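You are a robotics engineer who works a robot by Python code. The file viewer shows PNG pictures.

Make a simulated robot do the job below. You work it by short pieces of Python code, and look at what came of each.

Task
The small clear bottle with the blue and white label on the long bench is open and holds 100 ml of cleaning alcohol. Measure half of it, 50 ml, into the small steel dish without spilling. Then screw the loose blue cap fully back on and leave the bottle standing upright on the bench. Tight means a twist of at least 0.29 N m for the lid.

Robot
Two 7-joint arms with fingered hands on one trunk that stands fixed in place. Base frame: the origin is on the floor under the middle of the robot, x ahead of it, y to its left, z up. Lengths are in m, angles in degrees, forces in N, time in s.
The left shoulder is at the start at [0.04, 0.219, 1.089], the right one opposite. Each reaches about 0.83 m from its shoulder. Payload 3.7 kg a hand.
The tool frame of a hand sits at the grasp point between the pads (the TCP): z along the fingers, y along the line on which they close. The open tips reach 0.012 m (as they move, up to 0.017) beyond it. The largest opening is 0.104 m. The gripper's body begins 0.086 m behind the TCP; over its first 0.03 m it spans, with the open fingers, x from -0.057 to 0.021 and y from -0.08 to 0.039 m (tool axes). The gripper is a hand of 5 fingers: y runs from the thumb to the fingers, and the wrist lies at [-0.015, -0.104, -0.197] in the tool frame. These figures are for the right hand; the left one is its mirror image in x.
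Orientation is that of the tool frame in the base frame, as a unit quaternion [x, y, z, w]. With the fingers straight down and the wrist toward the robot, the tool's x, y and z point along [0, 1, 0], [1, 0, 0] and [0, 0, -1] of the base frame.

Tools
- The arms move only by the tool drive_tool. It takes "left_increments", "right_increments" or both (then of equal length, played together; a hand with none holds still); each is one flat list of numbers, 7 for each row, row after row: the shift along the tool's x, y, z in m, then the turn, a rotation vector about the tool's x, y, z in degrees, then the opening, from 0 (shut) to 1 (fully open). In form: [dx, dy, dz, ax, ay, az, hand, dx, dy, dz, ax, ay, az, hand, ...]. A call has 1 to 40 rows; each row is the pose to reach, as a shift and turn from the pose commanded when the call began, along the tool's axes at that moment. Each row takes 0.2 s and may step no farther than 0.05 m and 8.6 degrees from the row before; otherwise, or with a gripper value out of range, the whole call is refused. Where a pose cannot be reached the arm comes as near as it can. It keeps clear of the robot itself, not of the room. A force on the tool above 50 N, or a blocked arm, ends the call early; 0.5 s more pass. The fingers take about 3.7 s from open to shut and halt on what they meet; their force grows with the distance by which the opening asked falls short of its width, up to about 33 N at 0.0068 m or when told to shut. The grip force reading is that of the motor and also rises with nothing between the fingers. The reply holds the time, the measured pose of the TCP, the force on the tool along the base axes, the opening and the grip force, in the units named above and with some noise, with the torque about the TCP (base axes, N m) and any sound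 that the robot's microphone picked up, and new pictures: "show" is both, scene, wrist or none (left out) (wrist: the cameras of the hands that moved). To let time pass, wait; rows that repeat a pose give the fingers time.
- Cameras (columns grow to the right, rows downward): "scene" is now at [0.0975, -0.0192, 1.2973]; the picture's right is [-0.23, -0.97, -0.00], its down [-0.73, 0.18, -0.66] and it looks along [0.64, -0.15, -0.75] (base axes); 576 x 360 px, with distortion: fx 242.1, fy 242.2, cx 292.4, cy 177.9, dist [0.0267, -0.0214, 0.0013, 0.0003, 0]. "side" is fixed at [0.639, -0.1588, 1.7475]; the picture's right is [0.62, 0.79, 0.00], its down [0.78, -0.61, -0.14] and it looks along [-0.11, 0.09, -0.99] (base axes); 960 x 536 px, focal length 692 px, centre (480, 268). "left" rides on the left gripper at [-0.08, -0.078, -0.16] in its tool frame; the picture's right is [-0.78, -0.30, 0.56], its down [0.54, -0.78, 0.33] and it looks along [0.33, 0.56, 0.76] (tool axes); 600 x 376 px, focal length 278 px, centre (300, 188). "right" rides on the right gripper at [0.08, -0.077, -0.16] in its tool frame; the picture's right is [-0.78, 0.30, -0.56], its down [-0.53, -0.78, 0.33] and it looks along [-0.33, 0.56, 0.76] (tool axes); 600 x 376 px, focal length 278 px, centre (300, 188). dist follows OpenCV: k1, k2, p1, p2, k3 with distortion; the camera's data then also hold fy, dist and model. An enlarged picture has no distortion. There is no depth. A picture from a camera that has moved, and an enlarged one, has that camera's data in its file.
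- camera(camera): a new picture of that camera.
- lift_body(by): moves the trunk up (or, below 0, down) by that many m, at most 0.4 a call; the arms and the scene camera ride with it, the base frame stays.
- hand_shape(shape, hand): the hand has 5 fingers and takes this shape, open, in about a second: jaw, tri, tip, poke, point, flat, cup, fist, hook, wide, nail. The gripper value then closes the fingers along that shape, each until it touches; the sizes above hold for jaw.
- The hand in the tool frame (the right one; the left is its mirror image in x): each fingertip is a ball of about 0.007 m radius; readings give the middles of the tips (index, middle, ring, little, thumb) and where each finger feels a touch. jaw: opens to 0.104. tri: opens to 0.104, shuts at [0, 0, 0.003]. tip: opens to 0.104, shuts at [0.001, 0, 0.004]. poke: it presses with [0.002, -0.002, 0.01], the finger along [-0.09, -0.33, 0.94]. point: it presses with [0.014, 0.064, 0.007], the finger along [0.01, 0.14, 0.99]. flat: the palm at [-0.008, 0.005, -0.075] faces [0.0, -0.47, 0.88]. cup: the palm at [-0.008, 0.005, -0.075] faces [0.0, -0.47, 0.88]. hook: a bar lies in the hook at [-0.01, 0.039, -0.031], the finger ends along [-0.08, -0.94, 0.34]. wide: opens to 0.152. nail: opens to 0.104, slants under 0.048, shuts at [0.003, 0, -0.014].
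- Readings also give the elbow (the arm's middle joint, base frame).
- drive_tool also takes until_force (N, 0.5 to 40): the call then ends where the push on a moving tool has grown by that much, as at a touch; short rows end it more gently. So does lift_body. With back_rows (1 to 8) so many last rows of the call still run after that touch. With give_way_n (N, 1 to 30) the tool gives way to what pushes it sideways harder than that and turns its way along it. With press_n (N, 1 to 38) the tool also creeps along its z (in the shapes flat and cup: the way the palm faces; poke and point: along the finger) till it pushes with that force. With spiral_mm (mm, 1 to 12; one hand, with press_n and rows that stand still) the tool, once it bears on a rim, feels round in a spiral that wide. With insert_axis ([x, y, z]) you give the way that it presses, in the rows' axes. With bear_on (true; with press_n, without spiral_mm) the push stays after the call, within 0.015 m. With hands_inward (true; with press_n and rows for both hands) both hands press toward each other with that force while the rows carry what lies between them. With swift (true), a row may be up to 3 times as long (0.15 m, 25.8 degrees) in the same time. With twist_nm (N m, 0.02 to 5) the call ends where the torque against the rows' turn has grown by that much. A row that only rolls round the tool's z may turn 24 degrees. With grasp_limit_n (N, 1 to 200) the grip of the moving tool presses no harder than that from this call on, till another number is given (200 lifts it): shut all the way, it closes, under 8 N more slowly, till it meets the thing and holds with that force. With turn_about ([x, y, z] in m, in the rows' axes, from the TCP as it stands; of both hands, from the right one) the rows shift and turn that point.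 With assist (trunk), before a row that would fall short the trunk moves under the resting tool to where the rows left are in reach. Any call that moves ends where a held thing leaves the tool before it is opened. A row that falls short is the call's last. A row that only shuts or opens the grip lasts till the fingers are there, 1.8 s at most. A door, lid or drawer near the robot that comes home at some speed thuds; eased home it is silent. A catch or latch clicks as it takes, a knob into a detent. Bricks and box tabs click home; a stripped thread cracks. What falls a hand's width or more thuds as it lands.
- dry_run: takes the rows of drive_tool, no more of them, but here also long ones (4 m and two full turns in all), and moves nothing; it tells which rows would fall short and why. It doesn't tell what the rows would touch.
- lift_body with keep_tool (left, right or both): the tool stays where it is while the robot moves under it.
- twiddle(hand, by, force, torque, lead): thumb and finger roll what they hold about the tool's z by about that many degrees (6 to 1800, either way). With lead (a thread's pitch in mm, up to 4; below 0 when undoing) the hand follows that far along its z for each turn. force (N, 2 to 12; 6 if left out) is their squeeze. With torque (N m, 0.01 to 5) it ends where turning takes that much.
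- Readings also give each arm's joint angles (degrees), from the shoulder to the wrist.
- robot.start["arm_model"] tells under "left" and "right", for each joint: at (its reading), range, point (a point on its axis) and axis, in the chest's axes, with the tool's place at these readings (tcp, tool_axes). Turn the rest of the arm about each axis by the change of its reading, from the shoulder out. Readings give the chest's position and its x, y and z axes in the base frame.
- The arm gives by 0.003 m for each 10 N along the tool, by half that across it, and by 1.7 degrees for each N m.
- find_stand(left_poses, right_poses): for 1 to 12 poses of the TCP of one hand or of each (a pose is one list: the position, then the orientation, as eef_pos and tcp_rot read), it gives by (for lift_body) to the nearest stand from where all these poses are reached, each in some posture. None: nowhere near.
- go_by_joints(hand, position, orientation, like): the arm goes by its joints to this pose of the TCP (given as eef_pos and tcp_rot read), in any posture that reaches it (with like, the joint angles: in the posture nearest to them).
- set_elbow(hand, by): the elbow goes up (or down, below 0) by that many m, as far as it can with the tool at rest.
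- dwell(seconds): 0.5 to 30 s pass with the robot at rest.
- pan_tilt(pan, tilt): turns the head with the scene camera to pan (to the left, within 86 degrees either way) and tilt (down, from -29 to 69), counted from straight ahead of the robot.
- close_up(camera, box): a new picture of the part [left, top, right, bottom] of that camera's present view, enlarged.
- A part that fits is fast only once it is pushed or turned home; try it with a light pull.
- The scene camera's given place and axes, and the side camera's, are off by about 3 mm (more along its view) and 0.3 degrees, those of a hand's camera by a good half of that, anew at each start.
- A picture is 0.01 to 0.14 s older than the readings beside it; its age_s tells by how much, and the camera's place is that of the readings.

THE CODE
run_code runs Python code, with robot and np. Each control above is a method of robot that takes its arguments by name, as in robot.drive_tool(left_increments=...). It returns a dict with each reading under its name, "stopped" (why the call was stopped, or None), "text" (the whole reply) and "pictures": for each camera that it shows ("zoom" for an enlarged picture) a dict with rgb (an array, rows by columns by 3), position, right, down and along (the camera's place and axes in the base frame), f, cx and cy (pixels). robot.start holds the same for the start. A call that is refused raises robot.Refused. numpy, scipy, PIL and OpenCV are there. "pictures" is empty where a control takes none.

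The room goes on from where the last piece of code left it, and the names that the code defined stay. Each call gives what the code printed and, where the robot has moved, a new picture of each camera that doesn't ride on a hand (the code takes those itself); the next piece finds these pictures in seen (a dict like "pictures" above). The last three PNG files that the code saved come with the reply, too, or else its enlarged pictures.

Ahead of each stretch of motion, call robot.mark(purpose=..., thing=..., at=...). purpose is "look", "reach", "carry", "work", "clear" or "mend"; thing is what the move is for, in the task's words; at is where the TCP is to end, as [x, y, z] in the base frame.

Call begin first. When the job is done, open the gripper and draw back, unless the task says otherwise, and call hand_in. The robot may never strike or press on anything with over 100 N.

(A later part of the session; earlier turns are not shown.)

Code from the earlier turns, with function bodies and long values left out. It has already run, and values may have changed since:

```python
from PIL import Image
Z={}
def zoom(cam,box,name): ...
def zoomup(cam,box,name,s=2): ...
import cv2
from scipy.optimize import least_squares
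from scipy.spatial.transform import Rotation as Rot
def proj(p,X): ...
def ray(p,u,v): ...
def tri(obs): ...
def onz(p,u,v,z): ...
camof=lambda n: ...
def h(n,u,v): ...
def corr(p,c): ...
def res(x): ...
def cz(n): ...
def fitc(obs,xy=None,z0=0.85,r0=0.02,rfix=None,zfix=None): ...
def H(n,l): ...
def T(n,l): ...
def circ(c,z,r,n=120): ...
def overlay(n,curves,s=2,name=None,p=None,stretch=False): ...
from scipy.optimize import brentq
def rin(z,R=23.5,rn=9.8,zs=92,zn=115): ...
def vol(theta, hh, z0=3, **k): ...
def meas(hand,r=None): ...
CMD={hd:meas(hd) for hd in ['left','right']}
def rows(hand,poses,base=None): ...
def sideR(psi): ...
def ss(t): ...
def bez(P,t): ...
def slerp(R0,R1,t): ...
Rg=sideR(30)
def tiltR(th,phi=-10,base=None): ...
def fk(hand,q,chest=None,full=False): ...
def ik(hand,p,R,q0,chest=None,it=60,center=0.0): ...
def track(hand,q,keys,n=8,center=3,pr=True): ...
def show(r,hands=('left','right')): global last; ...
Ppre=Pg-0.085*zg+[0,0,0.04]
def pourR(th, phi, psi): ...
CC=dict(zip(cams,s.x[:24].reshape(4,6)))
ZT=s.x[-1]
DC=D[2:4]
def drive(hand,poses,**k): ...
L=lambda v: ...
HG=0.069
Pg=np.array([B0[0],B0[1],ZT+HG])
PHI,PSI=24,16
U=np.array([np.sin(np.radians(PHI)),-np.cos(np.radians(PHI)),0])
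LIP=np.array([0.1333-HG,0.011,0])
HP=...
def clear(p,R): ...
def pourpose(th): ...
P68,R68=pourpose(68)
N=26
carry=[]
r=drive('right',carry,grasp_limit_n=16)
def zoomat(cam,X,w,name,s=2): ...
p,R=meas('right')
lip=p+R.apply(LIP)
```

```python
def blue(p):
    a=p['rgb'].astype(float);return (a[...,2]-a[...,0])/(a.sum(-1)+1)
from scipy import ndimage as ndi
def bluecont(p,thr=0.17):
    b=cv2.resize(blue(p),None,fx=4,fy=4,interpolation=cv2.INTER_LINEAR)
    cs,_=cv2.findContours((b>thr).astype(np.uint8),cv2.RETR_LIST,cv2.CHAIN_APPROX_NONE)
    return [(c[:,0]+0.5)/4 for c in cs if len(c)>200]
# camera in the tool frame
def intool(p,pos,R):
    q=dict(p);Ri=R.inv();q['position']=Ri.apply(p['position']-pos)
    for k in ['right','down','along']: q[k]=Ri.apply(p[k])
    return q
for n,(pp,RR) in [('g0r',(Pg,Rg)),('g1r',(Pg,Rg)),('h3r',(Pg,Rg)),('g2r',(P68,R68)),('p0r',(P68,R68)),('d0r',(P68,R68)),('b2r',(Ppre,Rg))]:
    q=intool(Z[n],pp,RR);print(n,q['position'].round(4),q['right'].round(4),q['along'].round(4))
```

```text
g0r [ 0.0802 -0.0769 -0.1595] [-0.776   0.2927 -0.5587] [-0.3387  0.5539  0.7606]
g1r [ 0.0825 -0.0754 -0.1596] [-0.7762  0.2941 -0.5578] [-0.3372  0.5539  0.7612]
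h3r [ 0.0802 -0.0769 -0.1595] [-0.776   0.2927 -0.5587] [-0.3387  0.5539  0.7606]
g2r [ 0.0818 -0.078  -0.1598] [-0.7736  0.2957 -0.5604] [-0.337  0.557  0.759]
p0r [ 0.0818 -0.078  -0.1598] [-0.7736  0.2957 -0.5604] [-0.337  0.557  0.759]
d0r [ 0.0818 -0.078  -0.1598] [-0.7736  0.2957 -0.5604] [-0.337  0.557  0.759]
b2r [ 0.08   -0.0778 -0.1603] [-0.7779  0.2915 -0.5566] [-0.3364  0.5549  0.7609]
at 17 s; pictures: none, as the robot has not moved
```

```python
qs_=[intool(Z[n],pp,RR) for n,(pp,RR) in [('g0r',(Pg,Rg)),('g1r',(Pg,Rg)),('g2r',(P68,R68)),('b2r',(Ppre,Rg))]]
Bm=Rot.from_matrix(np.mean([np.stack([q['right'],q['down'],q['along']],1) for q in qs_],0)).as_matrix()
CT={'right':(np.array([0.0803,-0.0772,-0.1598]),Bm)}
def toolcam(n,pos=np.zeros(3),R=Rot.identity()):
    c=camof(n);q=dict(Z[n]);q['position']=pos+R.apply(CT[c][0]);q['right'],q['down'],q['along']=(R.as_matrix()@CT[c][1]).T
    return corr(q,CC[c])
def frame(ax):
    ax=ax/np.linalg.norm(ax);e1=np.cross(ax,[0.3,0.2,1.]);e1/=np.linalg.norm(e1);return ax,e1,np.cross(ax,e1)
def circ3(o,ax,z,r,n=360):
    ax,e1,e2=frame(ax);a=np.linspace(0,2*np.pi,n)[:,None];return o+ax*z+r*(np.cos(a)*e1+np.sin(a)*e2)
def rays(p,uv):
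    d=p['along']+np.outer((uv[:,0]-p['cx'])/p['f'],p['right'])+np.outer((uv[:,1]-p['cy'])/p['f'],p['down']);return d/np.linalg.norm(d,axis=1)[:,None]
def raycirc(p,uv,C):
    d=rays(p,uv);V=C-p['position'];t=d@V.T;return np.sqrt(np.maximum((V**2).sum(1)[None]-t**2,0).min(1))
def getedges(n):
    cs=bluecont(Z[n]);cs=[c for c in cs if len(c)>800]
    ring=min(cs,key=lambda c:np.linalg.norm(c.mean(0)-[170,162]));band=min(cs,key=lambda c:np.linalg.norm(c.mean(0)-[390,295]))
    ring=ring[::6];band=band[::6];band=band[(band[:,1]<370)&(band[:,1]>200)]
    return ring,band
def resb(x,m,n,E):
    p=toolcam(n);ax=np.array([1,x[3],x[4]]);ax/=np.linalg.norm(ax);o=x[:3]
    r1=raycirc(p,E[0],circ3(o,ax,m[0],0.014-m[1],720))-m[1]
    r2=np.minimum(raycirc(p,E[1],circ3(o,ax,0.0808,m[3],2500)),raycirc(p,E[1],circ3(o,ax,m[2],m[3],2500)))
    return np.r_[r1,r2]*1000
E0=getedges('g0r')
s0=least_squares(lambda y:resb(np.r_[y[:3],0,0],y[3:],'g0r',E0),[-HG,0,0,0.116,0.0015,0.0697,0.0253],x_scale=1e-3,loss='cauchy',f_scale=0.1,diff_step=None);print(s0.x.round(5),np.median(abs(s0.fun)))
MB=s0.x[3:]
def fitb(n,x0=None):
    E=getedges(n);x=np.r_[s0.x[:3]+[0,-0.002,0],0.03,0] if x0 is None else x0
    for fs in [0.5,0.1]:
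        s=least_squares(lambda x:resb(x,MB,n,E),x,x_scale=[1e-3]*3+[.01]*2,loss='cauchy',f_scale=fs);x=s.x
    print(n,(x[:3]*1000).round(1),np.degrees(x[3:]).round(2),np.median(abs(s.fun)).round(3));return x
for n in ['g0r','g1r','g2r']: xb=fitb(n)
def bworld(x,pos,R):
    ax=np.array([1,x[3],x[4]]);ax/=np.linalg.norm(ax);return pos+R.apply(x[:3]),R.apply(ax)
def surf(o,ax,hh,**k):
    side=np.cross(ax,[0,0,1.]);side/=np.linalg.norm(side);up=np.cross(side,ax);out=[]
    for z in np.arange(3,133.1,1.0):
        r=rin(z,**k);d=(hh-z*ax[2])/up[2]
        if abs(d)<r:
            w=np.sqrt(r*r-d*d)
            for sg in ([-1,1] if z>3 else np.linspace(-1,1,15)): out.append(o+(ax*z+up*d+sg*w*side)/1000)
    return np.array(out)
o,ax=bworld(xb,P68,R68);th=np.degrees(np.arccos(ax[2]));hh=brentq(lambda h_:vol(th,h_)-100,-30,130);print(th,hh)
cur=[surf(o,ax,hh)]+[np.vstack([circ3(o,ax,z/1000,r/1000,50) for z,r in [(0,21),(27.1,25.3),(80.8,25.3),(132.5,10.8)]])]
overlay('g2r',cur,p=toolcam('g2r',P68,R68),stretch=(70,200));overlay('p0t',cur,stretch=(90,220));overlay('p0l',cur,stretch=(70,200))
```

```text
[-6.9210e-02 -7.0000e-05 -1.4400e-03  1.1633e-01  1.1200e-03  6.9110e-02
  2.5380e-02] 0.024029223381970093
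g0r [-69.1   0.5  -1.2] [-0.28 -0.17] 0.027
g1r [-68.9  -1.5  -0.3] [ 1.31 -0.45] 0.03
g2r [-69.   -2.5   0.7] [ 1.76 -1.36] 0.03
69.56202178877533 21.82225191659984
at 17 s; pictures: g2r_o.png, p0t_o.png, p0l_o.png
```

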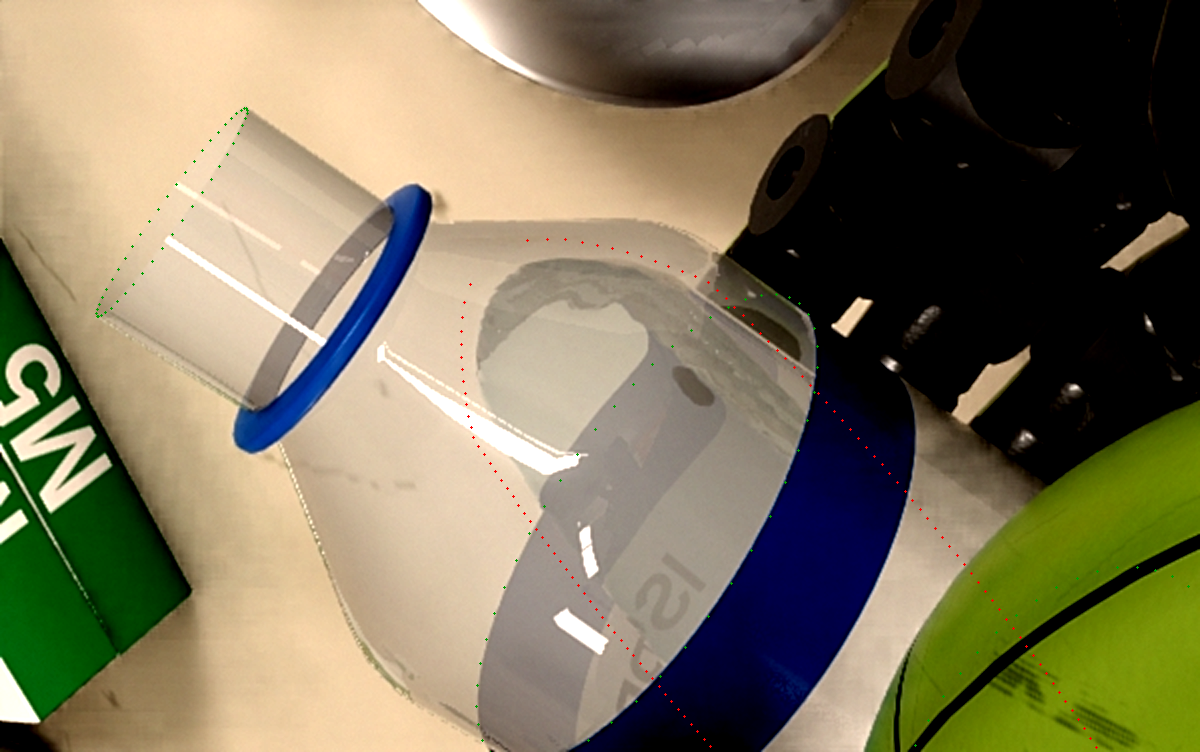

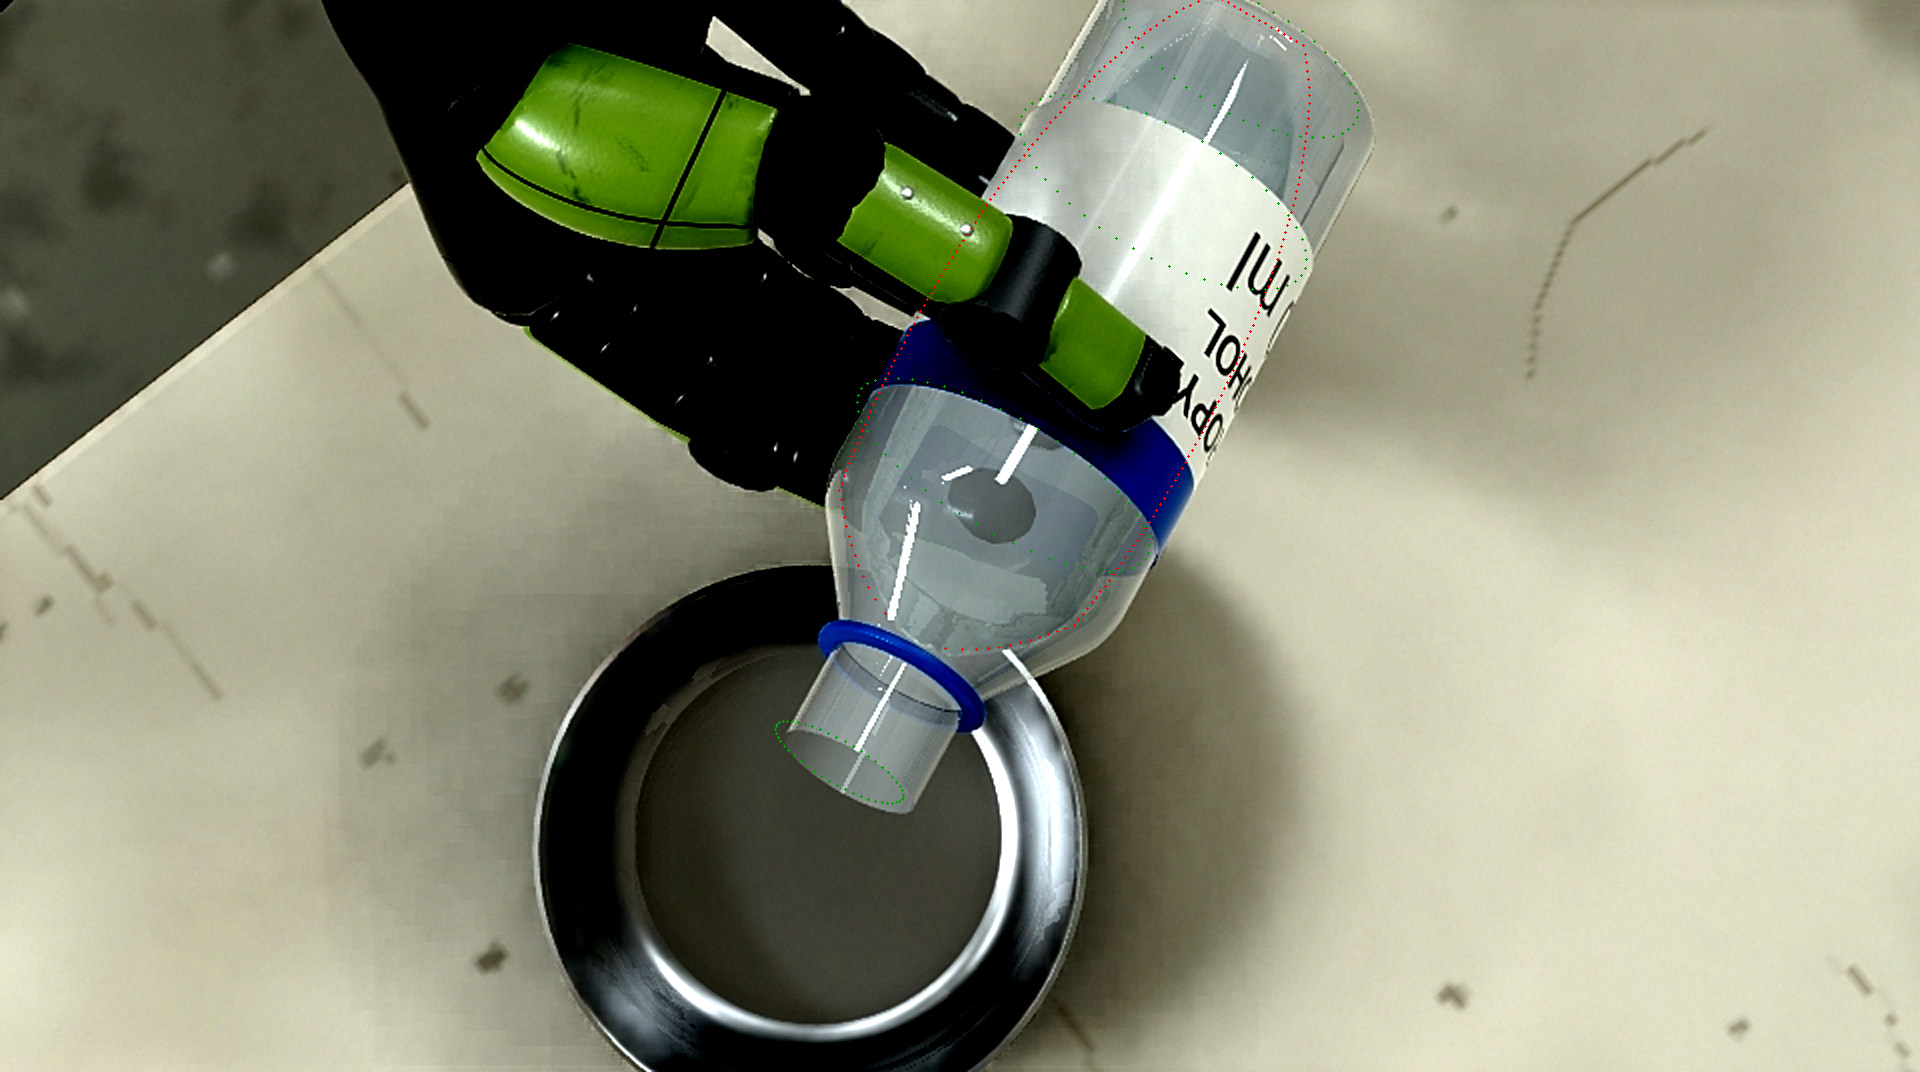

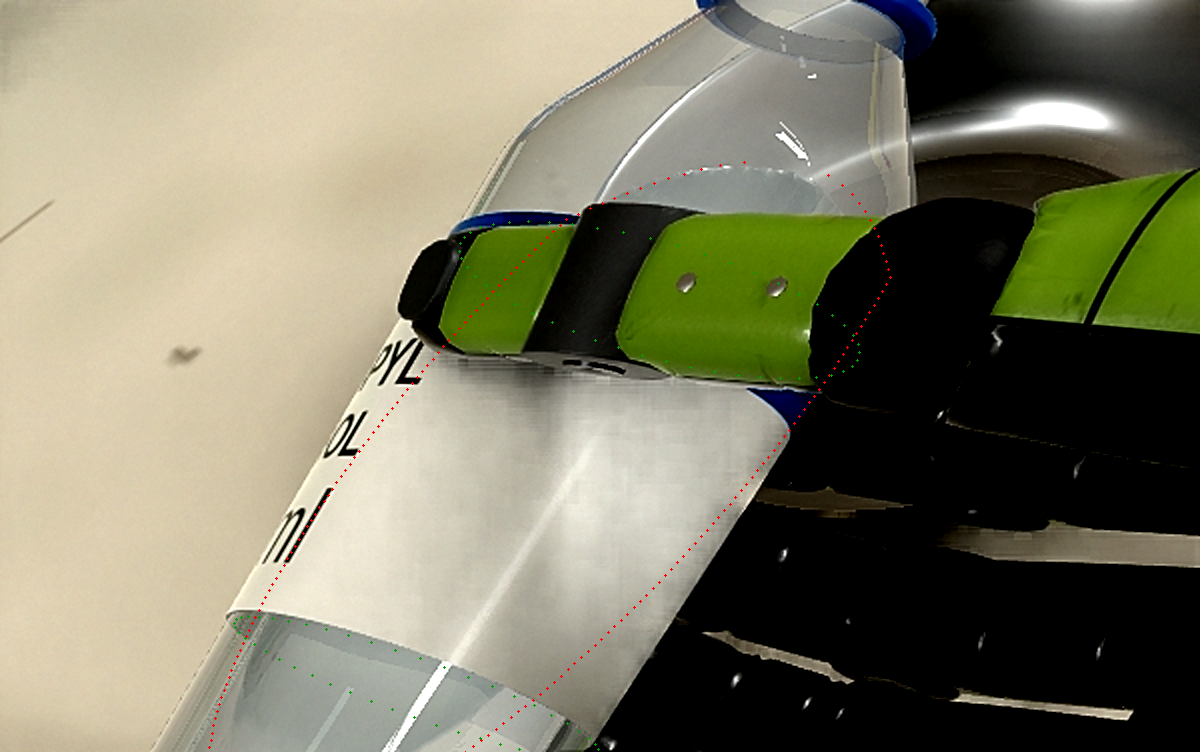

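```python
def enh(n,lo,hi,s=2):
    im=cv2.resize(Z[n]['rgb'],None,fx=s,fy=s,interpolation=cv2.INTER_CUBIC).astype(float)
    Image.fromarray(np.clip((im-lo)/(hi-lo)*255,0,255).astype(np.uint8)).save(n+'.png')
zoomat('side',o+ax*0.025,160,'e0t');enh('e0t',110,220)
zoomat('side',o+ax*0.1,160,'e1t');enh('e1t',100,210)
zoomat('left',o+ax*0.025,100,'e0l');enh('e0l',90,200)
```

```text
e0t (536, 960, 3) 4154.0 426.0 -107.0
e1t (536, 960, 3) 4154.0 600.0 -407.0
e0l (376, 600, 3) 1657.3 -786.2 746.0
at 17 s; pictures: e0t.png, e1t.png, e0l.png
```

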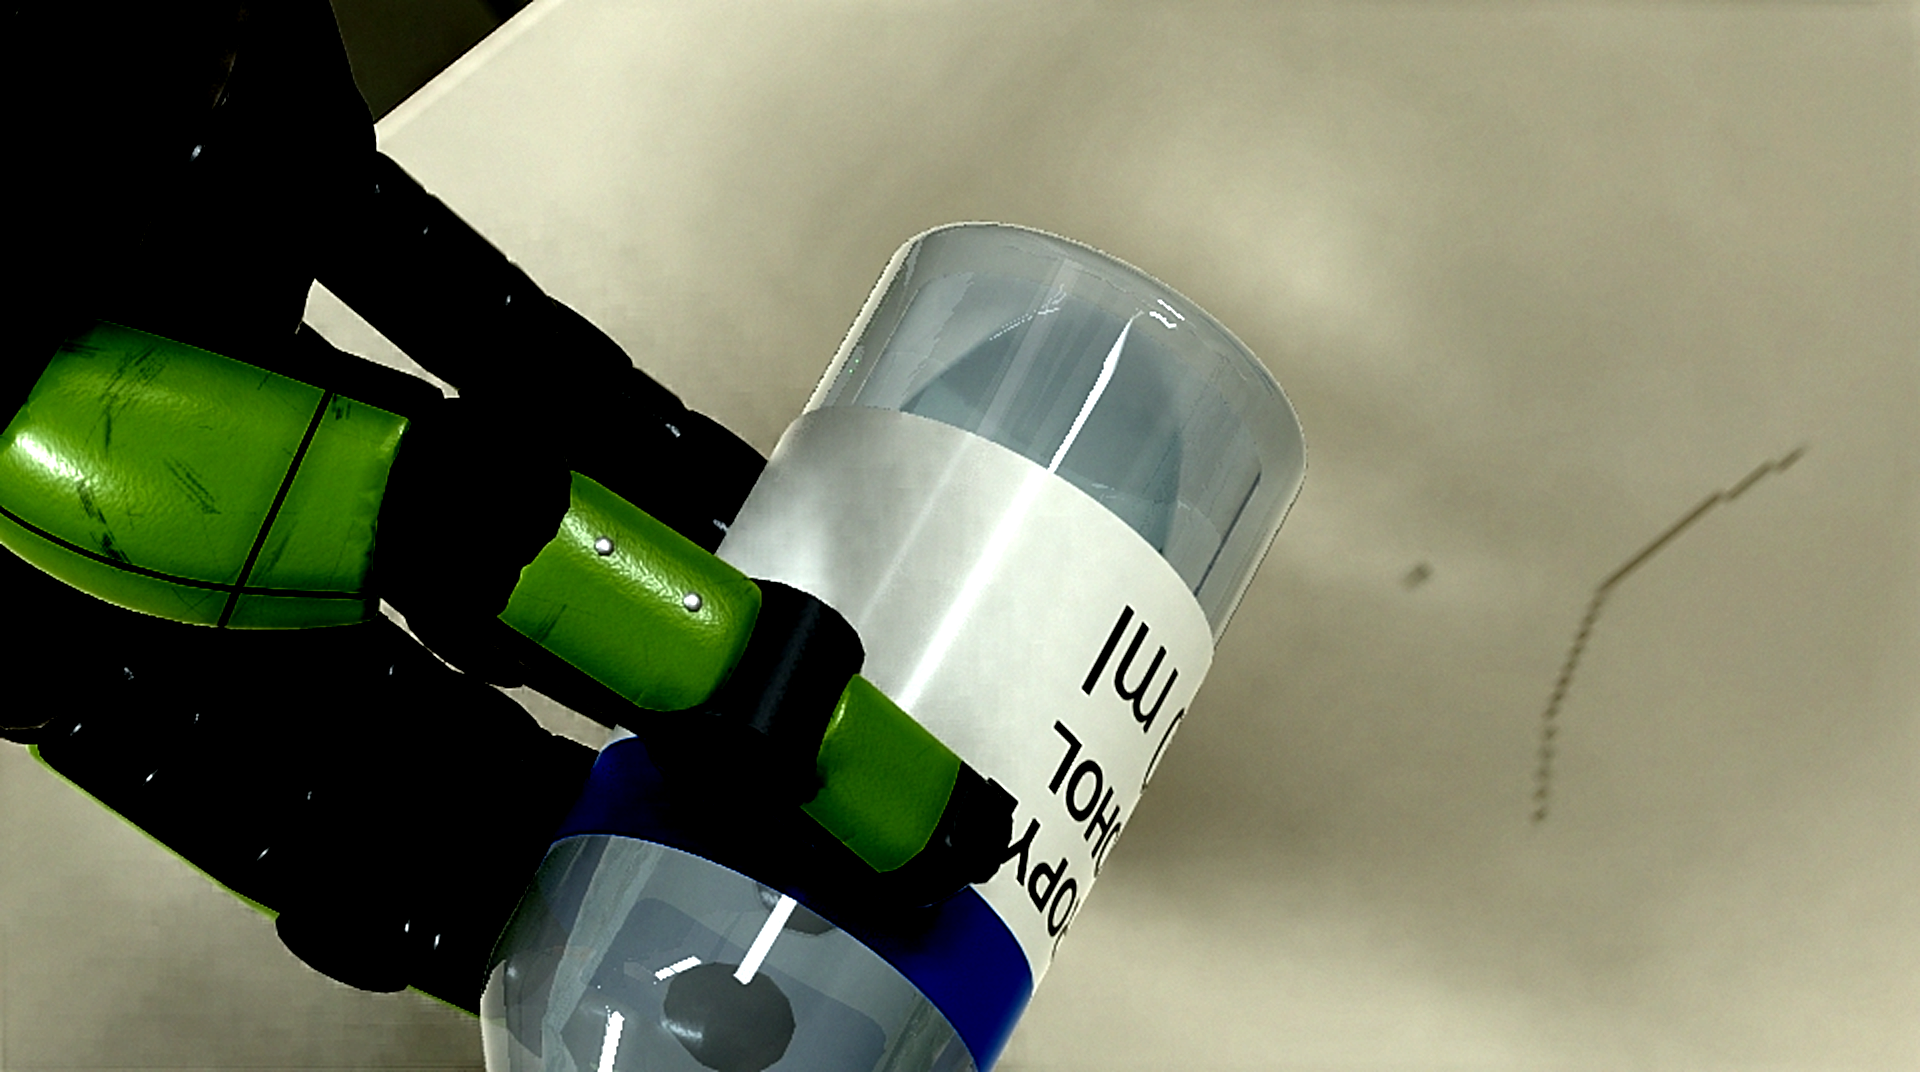

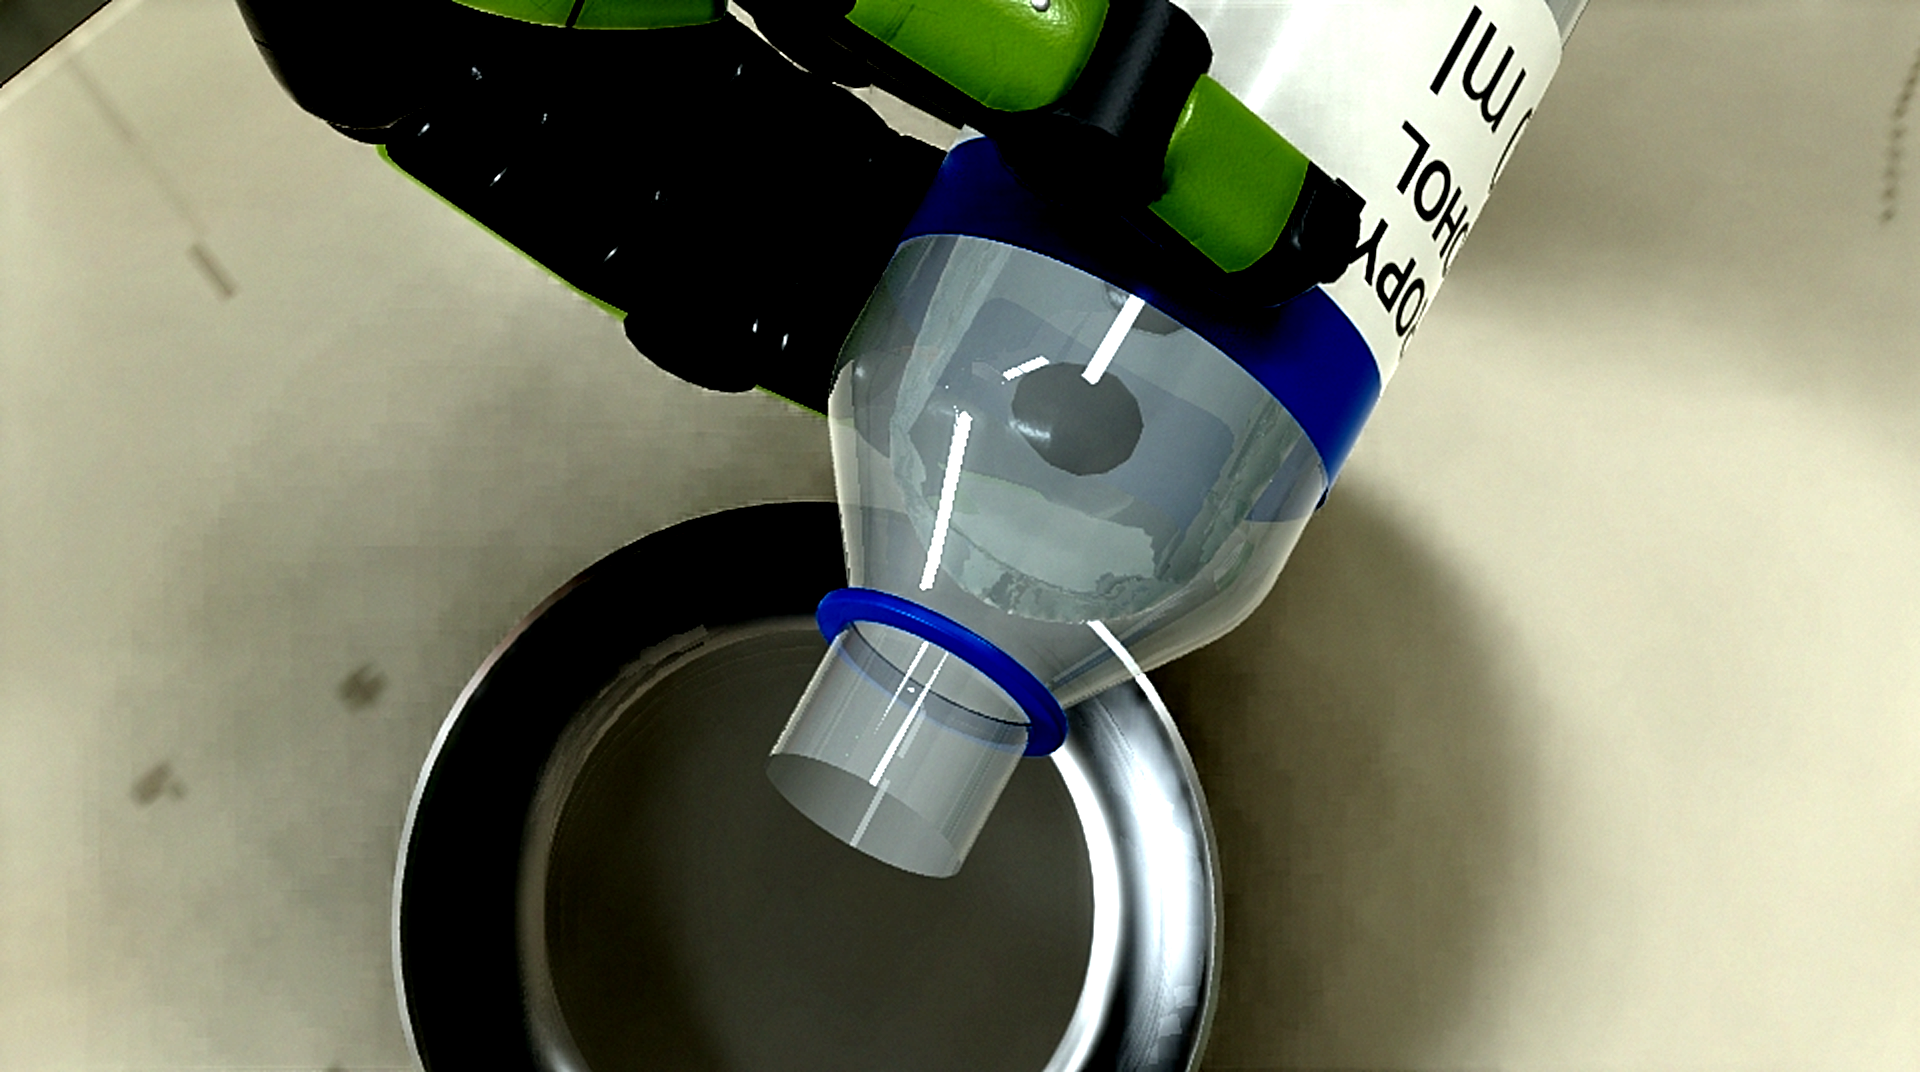

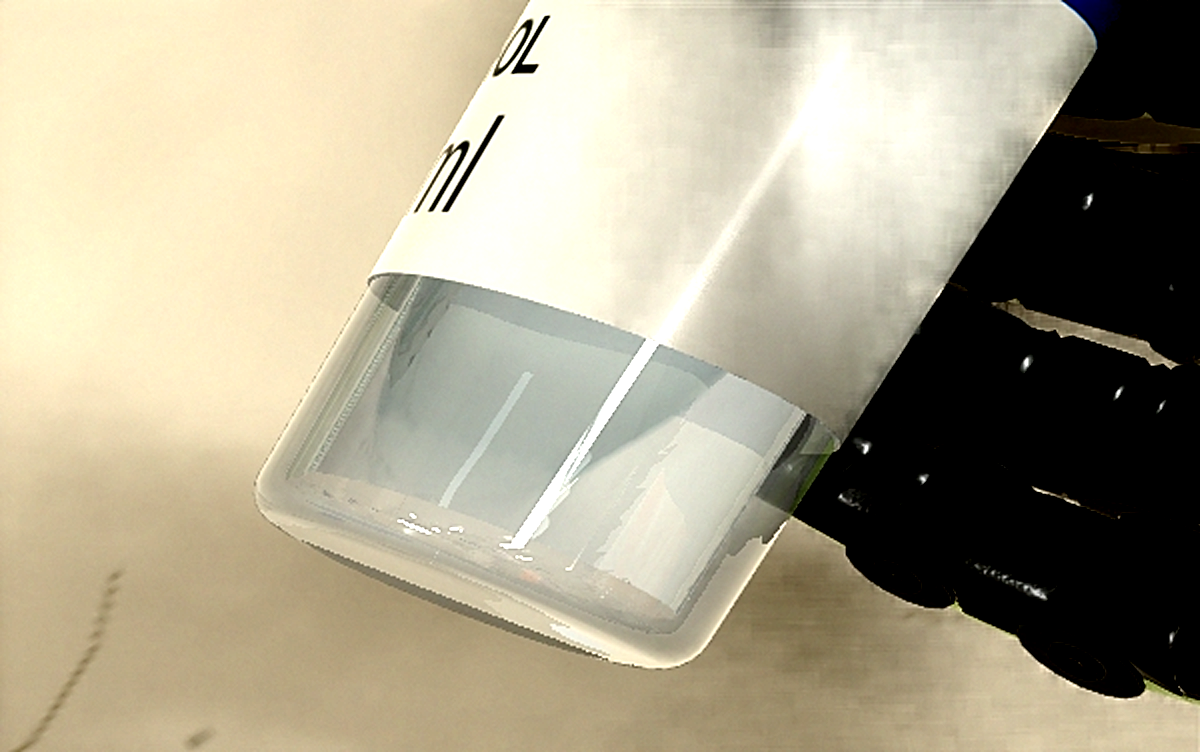

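```python
def anchored(n,ref,uv,Xw):
    # shift the camera so that pixel uv of picture ref meets the world point Xw
    o_,d=ray(cz(ref),uv[0]/2,uv[1]/2);v=Xw-o_;sh=v-d*(v@d);q=cz(n);q['position']=q['position']+sh;return q
ringW=o+ax*MB[0]
cam={'g2r':toolcam('g2r',P68,R68),'e1t':anchored('e1t','e1t',(942,672),ringW),'e0t':anchored('e0t','e1t',(942,672),ringW),'e0l':cz('e0l'),'p0l':cz('p0l')}
print(cam['e1t']['position']-cz('e1t')['position'])
OB=H('g2r',[(478,360),(485,312),(510,275),(560,259),(620,263),(680,285),(740,330),(805,378),(490,415),(515,465),(540,502),(605,590),(650,648)])+H('e1t',[(958,240),(922,320),(892,420),(900,490),(925,550),(960,590),(1010,613),(1070,622),(1140,612),(1200,575),(1245,520),(1298,432)])+H('e0t',[(902,410),(945,368),(990,338),(1163,550),(1180,470),(1180,420)])+H('e0l',[(725,373),(670,420),(600,462)])
def bcoords(OB,cam,o,ax,hh):
    W=np.array([onz(cam[n],u,v,o[2]+hh/1000) for n,u,v in OB])-o;z=W@ax;return z*1000,np.linalg.norm(W-np.outer(z,ax),axis=1)*1000
def f(x):
    z,r=bcoords(OB,cam,o,ax,x[0]);return r-np.minimum(x[1],x[1]-(z-x[2])*x[3])
s=least_squares(f,[22,22.5,92,0.6]);print(s.x,s.fun.round(1))
z,r=bcoords(OB,cam,o,ax,s.x[0]);print(np.c_[z,r].round(1).tolist())
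k=dict(R=s.x[1],zs=s.x[2],zn=s.x[2]+(s.x[1]-9)/s.x[3],rn=9);print(k,vol(th,s.x[0],z0=3,**k))
# outer profile from the silhouette in the hand camera
pc=toolcam('g2r',P68,R68)
for u,v in [(250,109),(380,197),(432,223),(520,221),(620,218),(660,222),(690,235),(720,255),(800,308),(282,450),(320,545),(350,628),(375,668),(410,695),(470,735),(105,318),(240,405)]:
    o_,d=ray(pc,u/2,v/2);n_=np.cross(d,ax);n_/=np.linalg.norm(n_);t=np.linalg.lstsq(np.c_[ax,-d,n_],o_-o,rcond=None)[0];print((t[[0,2]]*1000).round(1),end=' ')
```

```text
[-1.80597763e-03 -3.79598714e-04 -2.95097622e-06]
[21.46659911 20.92929862 92.66431407  0.53403102] [ 0.1 -0.4 -0.6 -0.4  0.2  0.1  0.9  2.4 -0.6  0.1  0.1 -0.1 -0.   0.1
  0.2 -0.2  0.4  0.5  0.3 -0.1  0.1  0.4  0.   0.  -0.8  0.3  0.6  0.4
 -0.7 -0.2 -0.2 -1.3 -0.8 -0.8]
[[97.7, 18.3], [100.9, 16.2], [102.3, 15.2], [100.8, 16.2], [97.4, 18.6], [92.9, 20.9], [86.9, 21.8], [80.5, 23.4], [92.7, 20.3], [87.3, 21.0], [82.9, 21.0], [72.1, 20.8], [64.7, 20.9], [74.2, 21.0], [82.5, 21.2], [92.2, 20.7], [97.6, 18.7], [101.4, 16.8], [103.0, 15.7], [102.5, 15.6], [100.4, 16.9], [96.3, 19.4], [90.4, 20.9], [83.7, 20.9], [74.0, 20.1], [24.3, 21.3], [18.7, 21.5], [14.0, 21.3], [23.6, 20.2], [16.0, 20.7], [11.8, 20.8], [28.4, 19.6], [22.3, 20.2], [16.1, 20.1]]
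{'R': np.float64(20.929298622066792), 'zs': np.float64(92.66431407405466), 'zn': np.float64(115.00252707018255), 'rn': 9} 79.06583071369968
[132.2  10.9] [118.6  11. ] [113.4  11.8] [107.   16.4] [99.7 21.9] [96.4 23.8] [93.3 24.5] [89.8 24.6] [80.1 25. ] [112.9 -12.1] [105.5 -17.3] [ 99.3 -22. ] [ 95.4 -23.9] [ 91.3 -24.4] [ 84.5 -24.7] [131.9 -10.6] [118.2 -10.8]
at 17 s; pictures: none, as the robot has not moved
```

```python
TH=68
def pourpose(th):
    R=pourR(th,PHI,PSI)
    hh=0.013-(R.apply(HP-LIP)[:,2]).min()
    lip=np.r_[DC,ZT+hh]-U*0.015
    return lip-R.apply(LIP),R
def tiltto(t1,n,ease=True):
    global TH
    ths=[TH+(t1-TH)*(ss(i/n) if ease else i/n) for i in range(1,n+1)]
    r=drive('right',[(*pourpose(t),0.0) for t in ths],grasp_limit_n=16);TH=t1;return r
def look(tag):
    global xb,o,ax,th
    zoomup('right',[205,160,345,265],tag+'gr')
    zoomup('right',[150,55,450,243],tag+'wr')
    zoomup('side',[350,300,620,452],tag+'t',1)
    xb=fitb(tag+'gr',xb);o,ax=bworld(xb,*CMD['right']);th=np.degrees(np.arccos(ax[2]));print('tilt',th)
robot.mark(purpose='work',thing='cleaning alcohol into the small steel dish',at=L(pourpose(87)[0]))
tiltto(77.5,8)
look('a')
```

```text
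t 18.7 stopped None
right [0.6297, -0.1611, 0.8815] [0.668, -0.351, 0.422, -0.502] F [0.6, 0.1, -0.9] T [0.0, -0.04, 0.01] w 0.0407 gf 15.8 q [84.9, 44.9, -98.4, 102.4, 42.0, -51.8, -132.3]
  right_touch [[0.0061, 0.023, 0.0035], [-0.0104, 0.0222, 0.0036], [-0.0281, 0.0223, -0.0007], [-0.042, 0.0191, -0.0095], [0.0004, -0.0249, 0.0032]]
  right joints allow a turn about the tool's z of [230.0, -130.0]
agr (376, 600, 3) 994.4 389.5 100.3
awr (376, 600, 3) 555.4 300.0 266.0
at (536, 960, 3) 2441.4 462.4 -112.8
agr [-69.   -3.1   0.6] [ 2.12 -1.26] 0.031
tilt 79.42712949992804
at 19 s; pictures: scene, side, agr.png, awr.png, at.png
```

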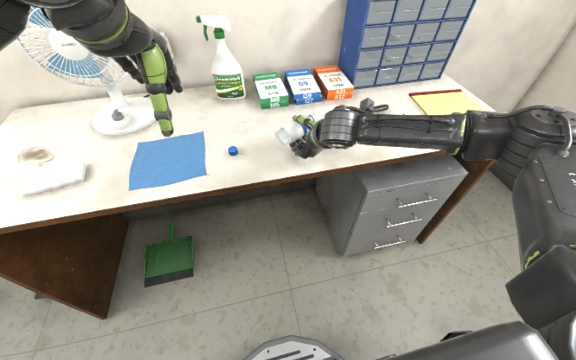

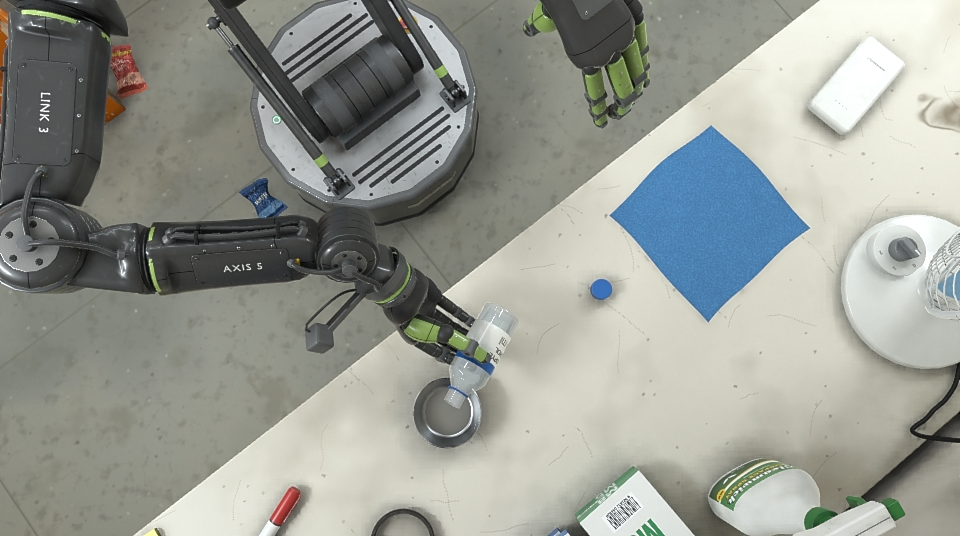

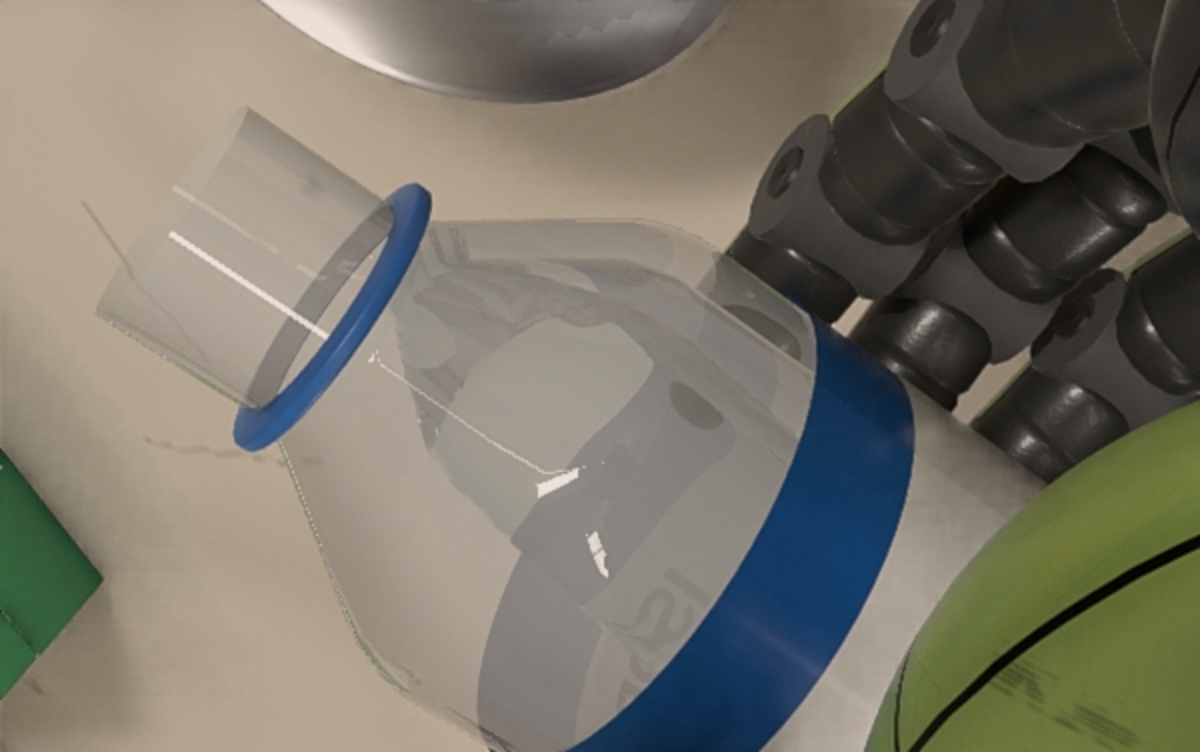

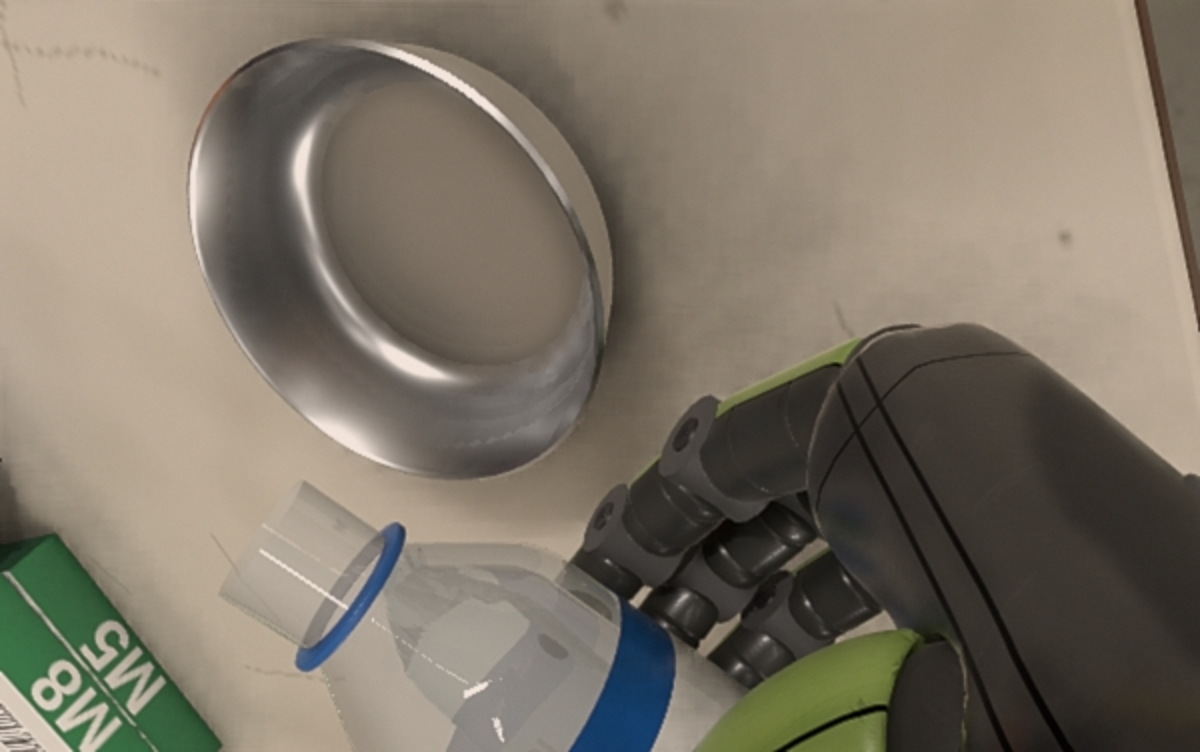

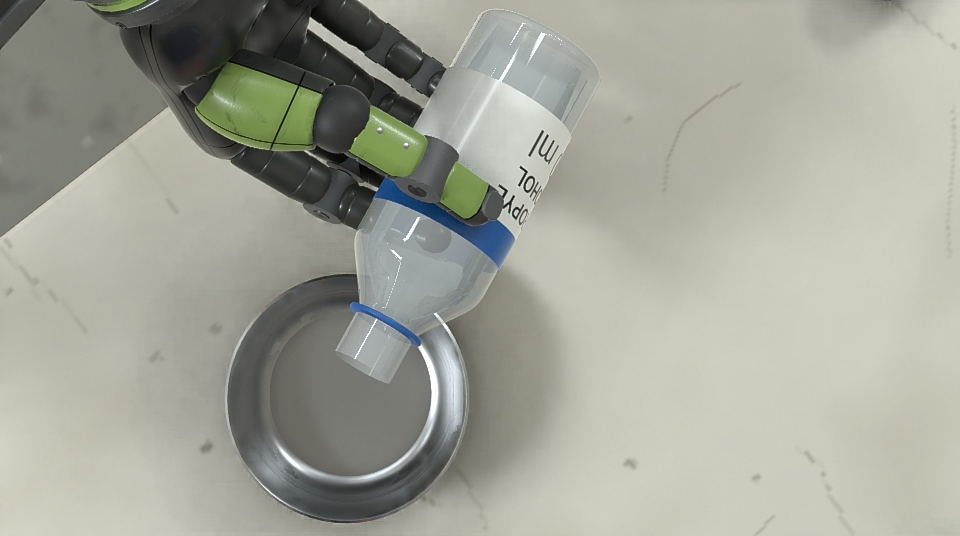

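```python
def level(n,pl):
    cam={n:toolcam(n,*CMD['right'])};OB=H(n,pl)
    def f(x):
        z,r=bcoords(OB,cam,o,ax,x[0]);return r-np.minimum(20.93,20.93-(z-92.66)*0.534)
    h0=132.5*ax[2]-9.5
    s=least_squares(f,[h0]);print('hh',s.x[0].round(2),'over lip',(s.x[0]-h0).round(2),'vol',vol(th,s.x[0]).round(1),s.fun.round(1));return s.x[0]
level('agr',[(395,310),(410,390),(425,445),(460,490),(515,547),(580,605),(645,660)])
r=tiltto(83,8)
ims=[]
for k in range(4):
    p=robot.close_up(camera='right',box=[170,55,390,243])['pictures']['zoom'];ims.append(p['rgb'])
    if k<3: r=robot.dwell(seconds=0.5);print(r['time'],r.get('right_mean force'))
Image.fromarray(np.vstack([np.hstack(ims[:2]),np.hstack(ims[2:])])).save('seq.png')
```

```text
hh 11.95 over lip -2.86 vol 96.2 [-1.9 -0.5  1.1  0.1  0.7  0.4 -0.1]
t 21.9 stopped None
right [0.6295, -0.1601, 0.8762] [0.654, -0.379, 0.395, -0.522] F [-0.7, 0.0, -0.4] T [-0.01, -0.02, -0.02] w 0.0407 gf 15.8 q [84.2, 45.9, -97.4, 101.3, 46.5, -48.0, -133.0]
  right_touch [[0.0062, 0.0226, 0.003], [-0.0108, 0.0218, 0.0049], [-0.027, 0.0222, 0.0004], [-0.0421, 0.0186, -0.0101], [0.0013, -0.0251, 0.003]]
  right joints allow a turn about the tool's z of [230.0, -140.0]
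22.5 [-0.14, 0.13, -0.84]
23.0 [0.16, -0.1, -1.19]
23.5 [0.39, -0.25, -0.74]
at 24 s; pictures: scene, side, seq.png
```

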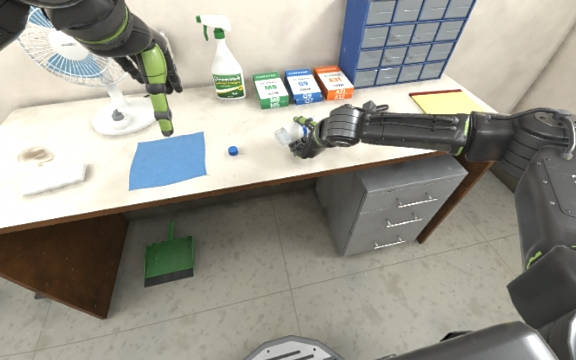

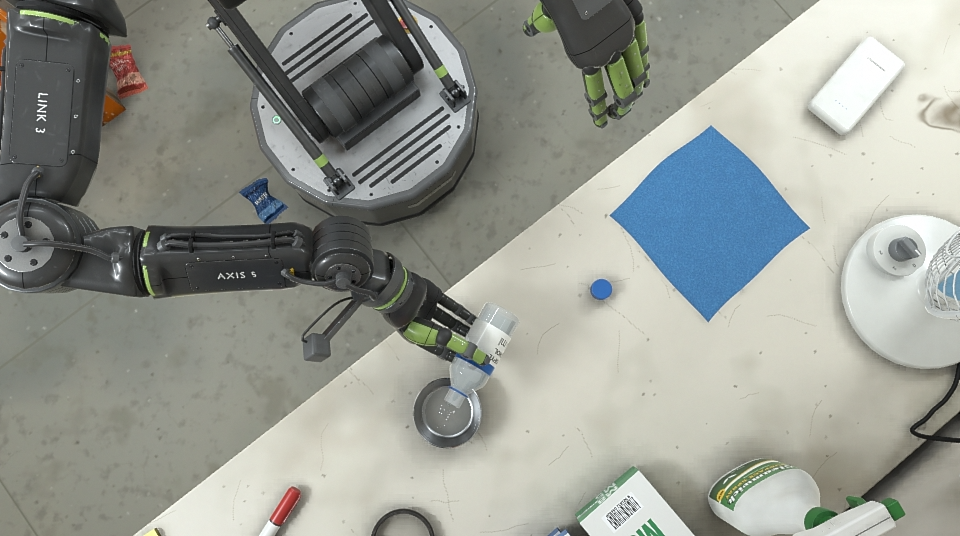

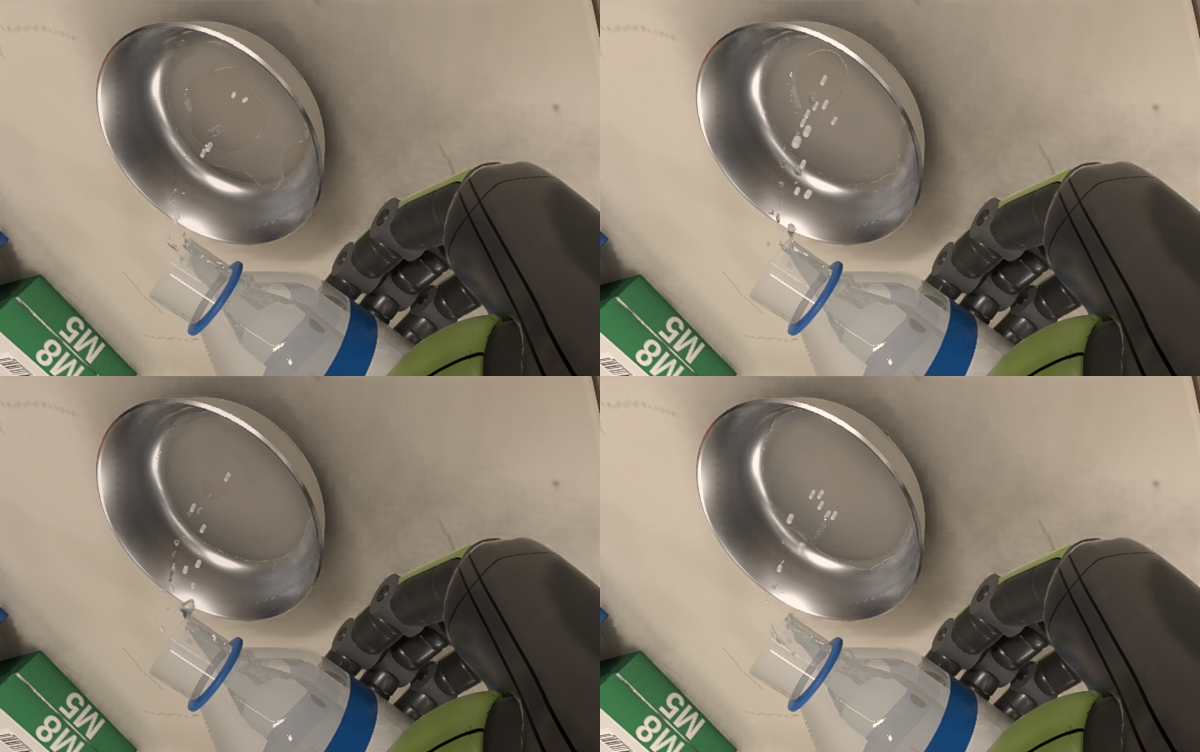

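```python
look('b')
```

```text
bgr (376, 600, 3) 994.4 389.5 100.3
bwr (376, 600, 3) 555.4 300.0 266.0
bt (536, 960, 3) 2441.4 462.4 -112.8
bgr [-68.9  -2.7   0.8] [ 1.96 -1.41] 0.04
tilt 84.75062253205455
at 27 s; pictures: bgr.png, bwr.png, bt.png
```

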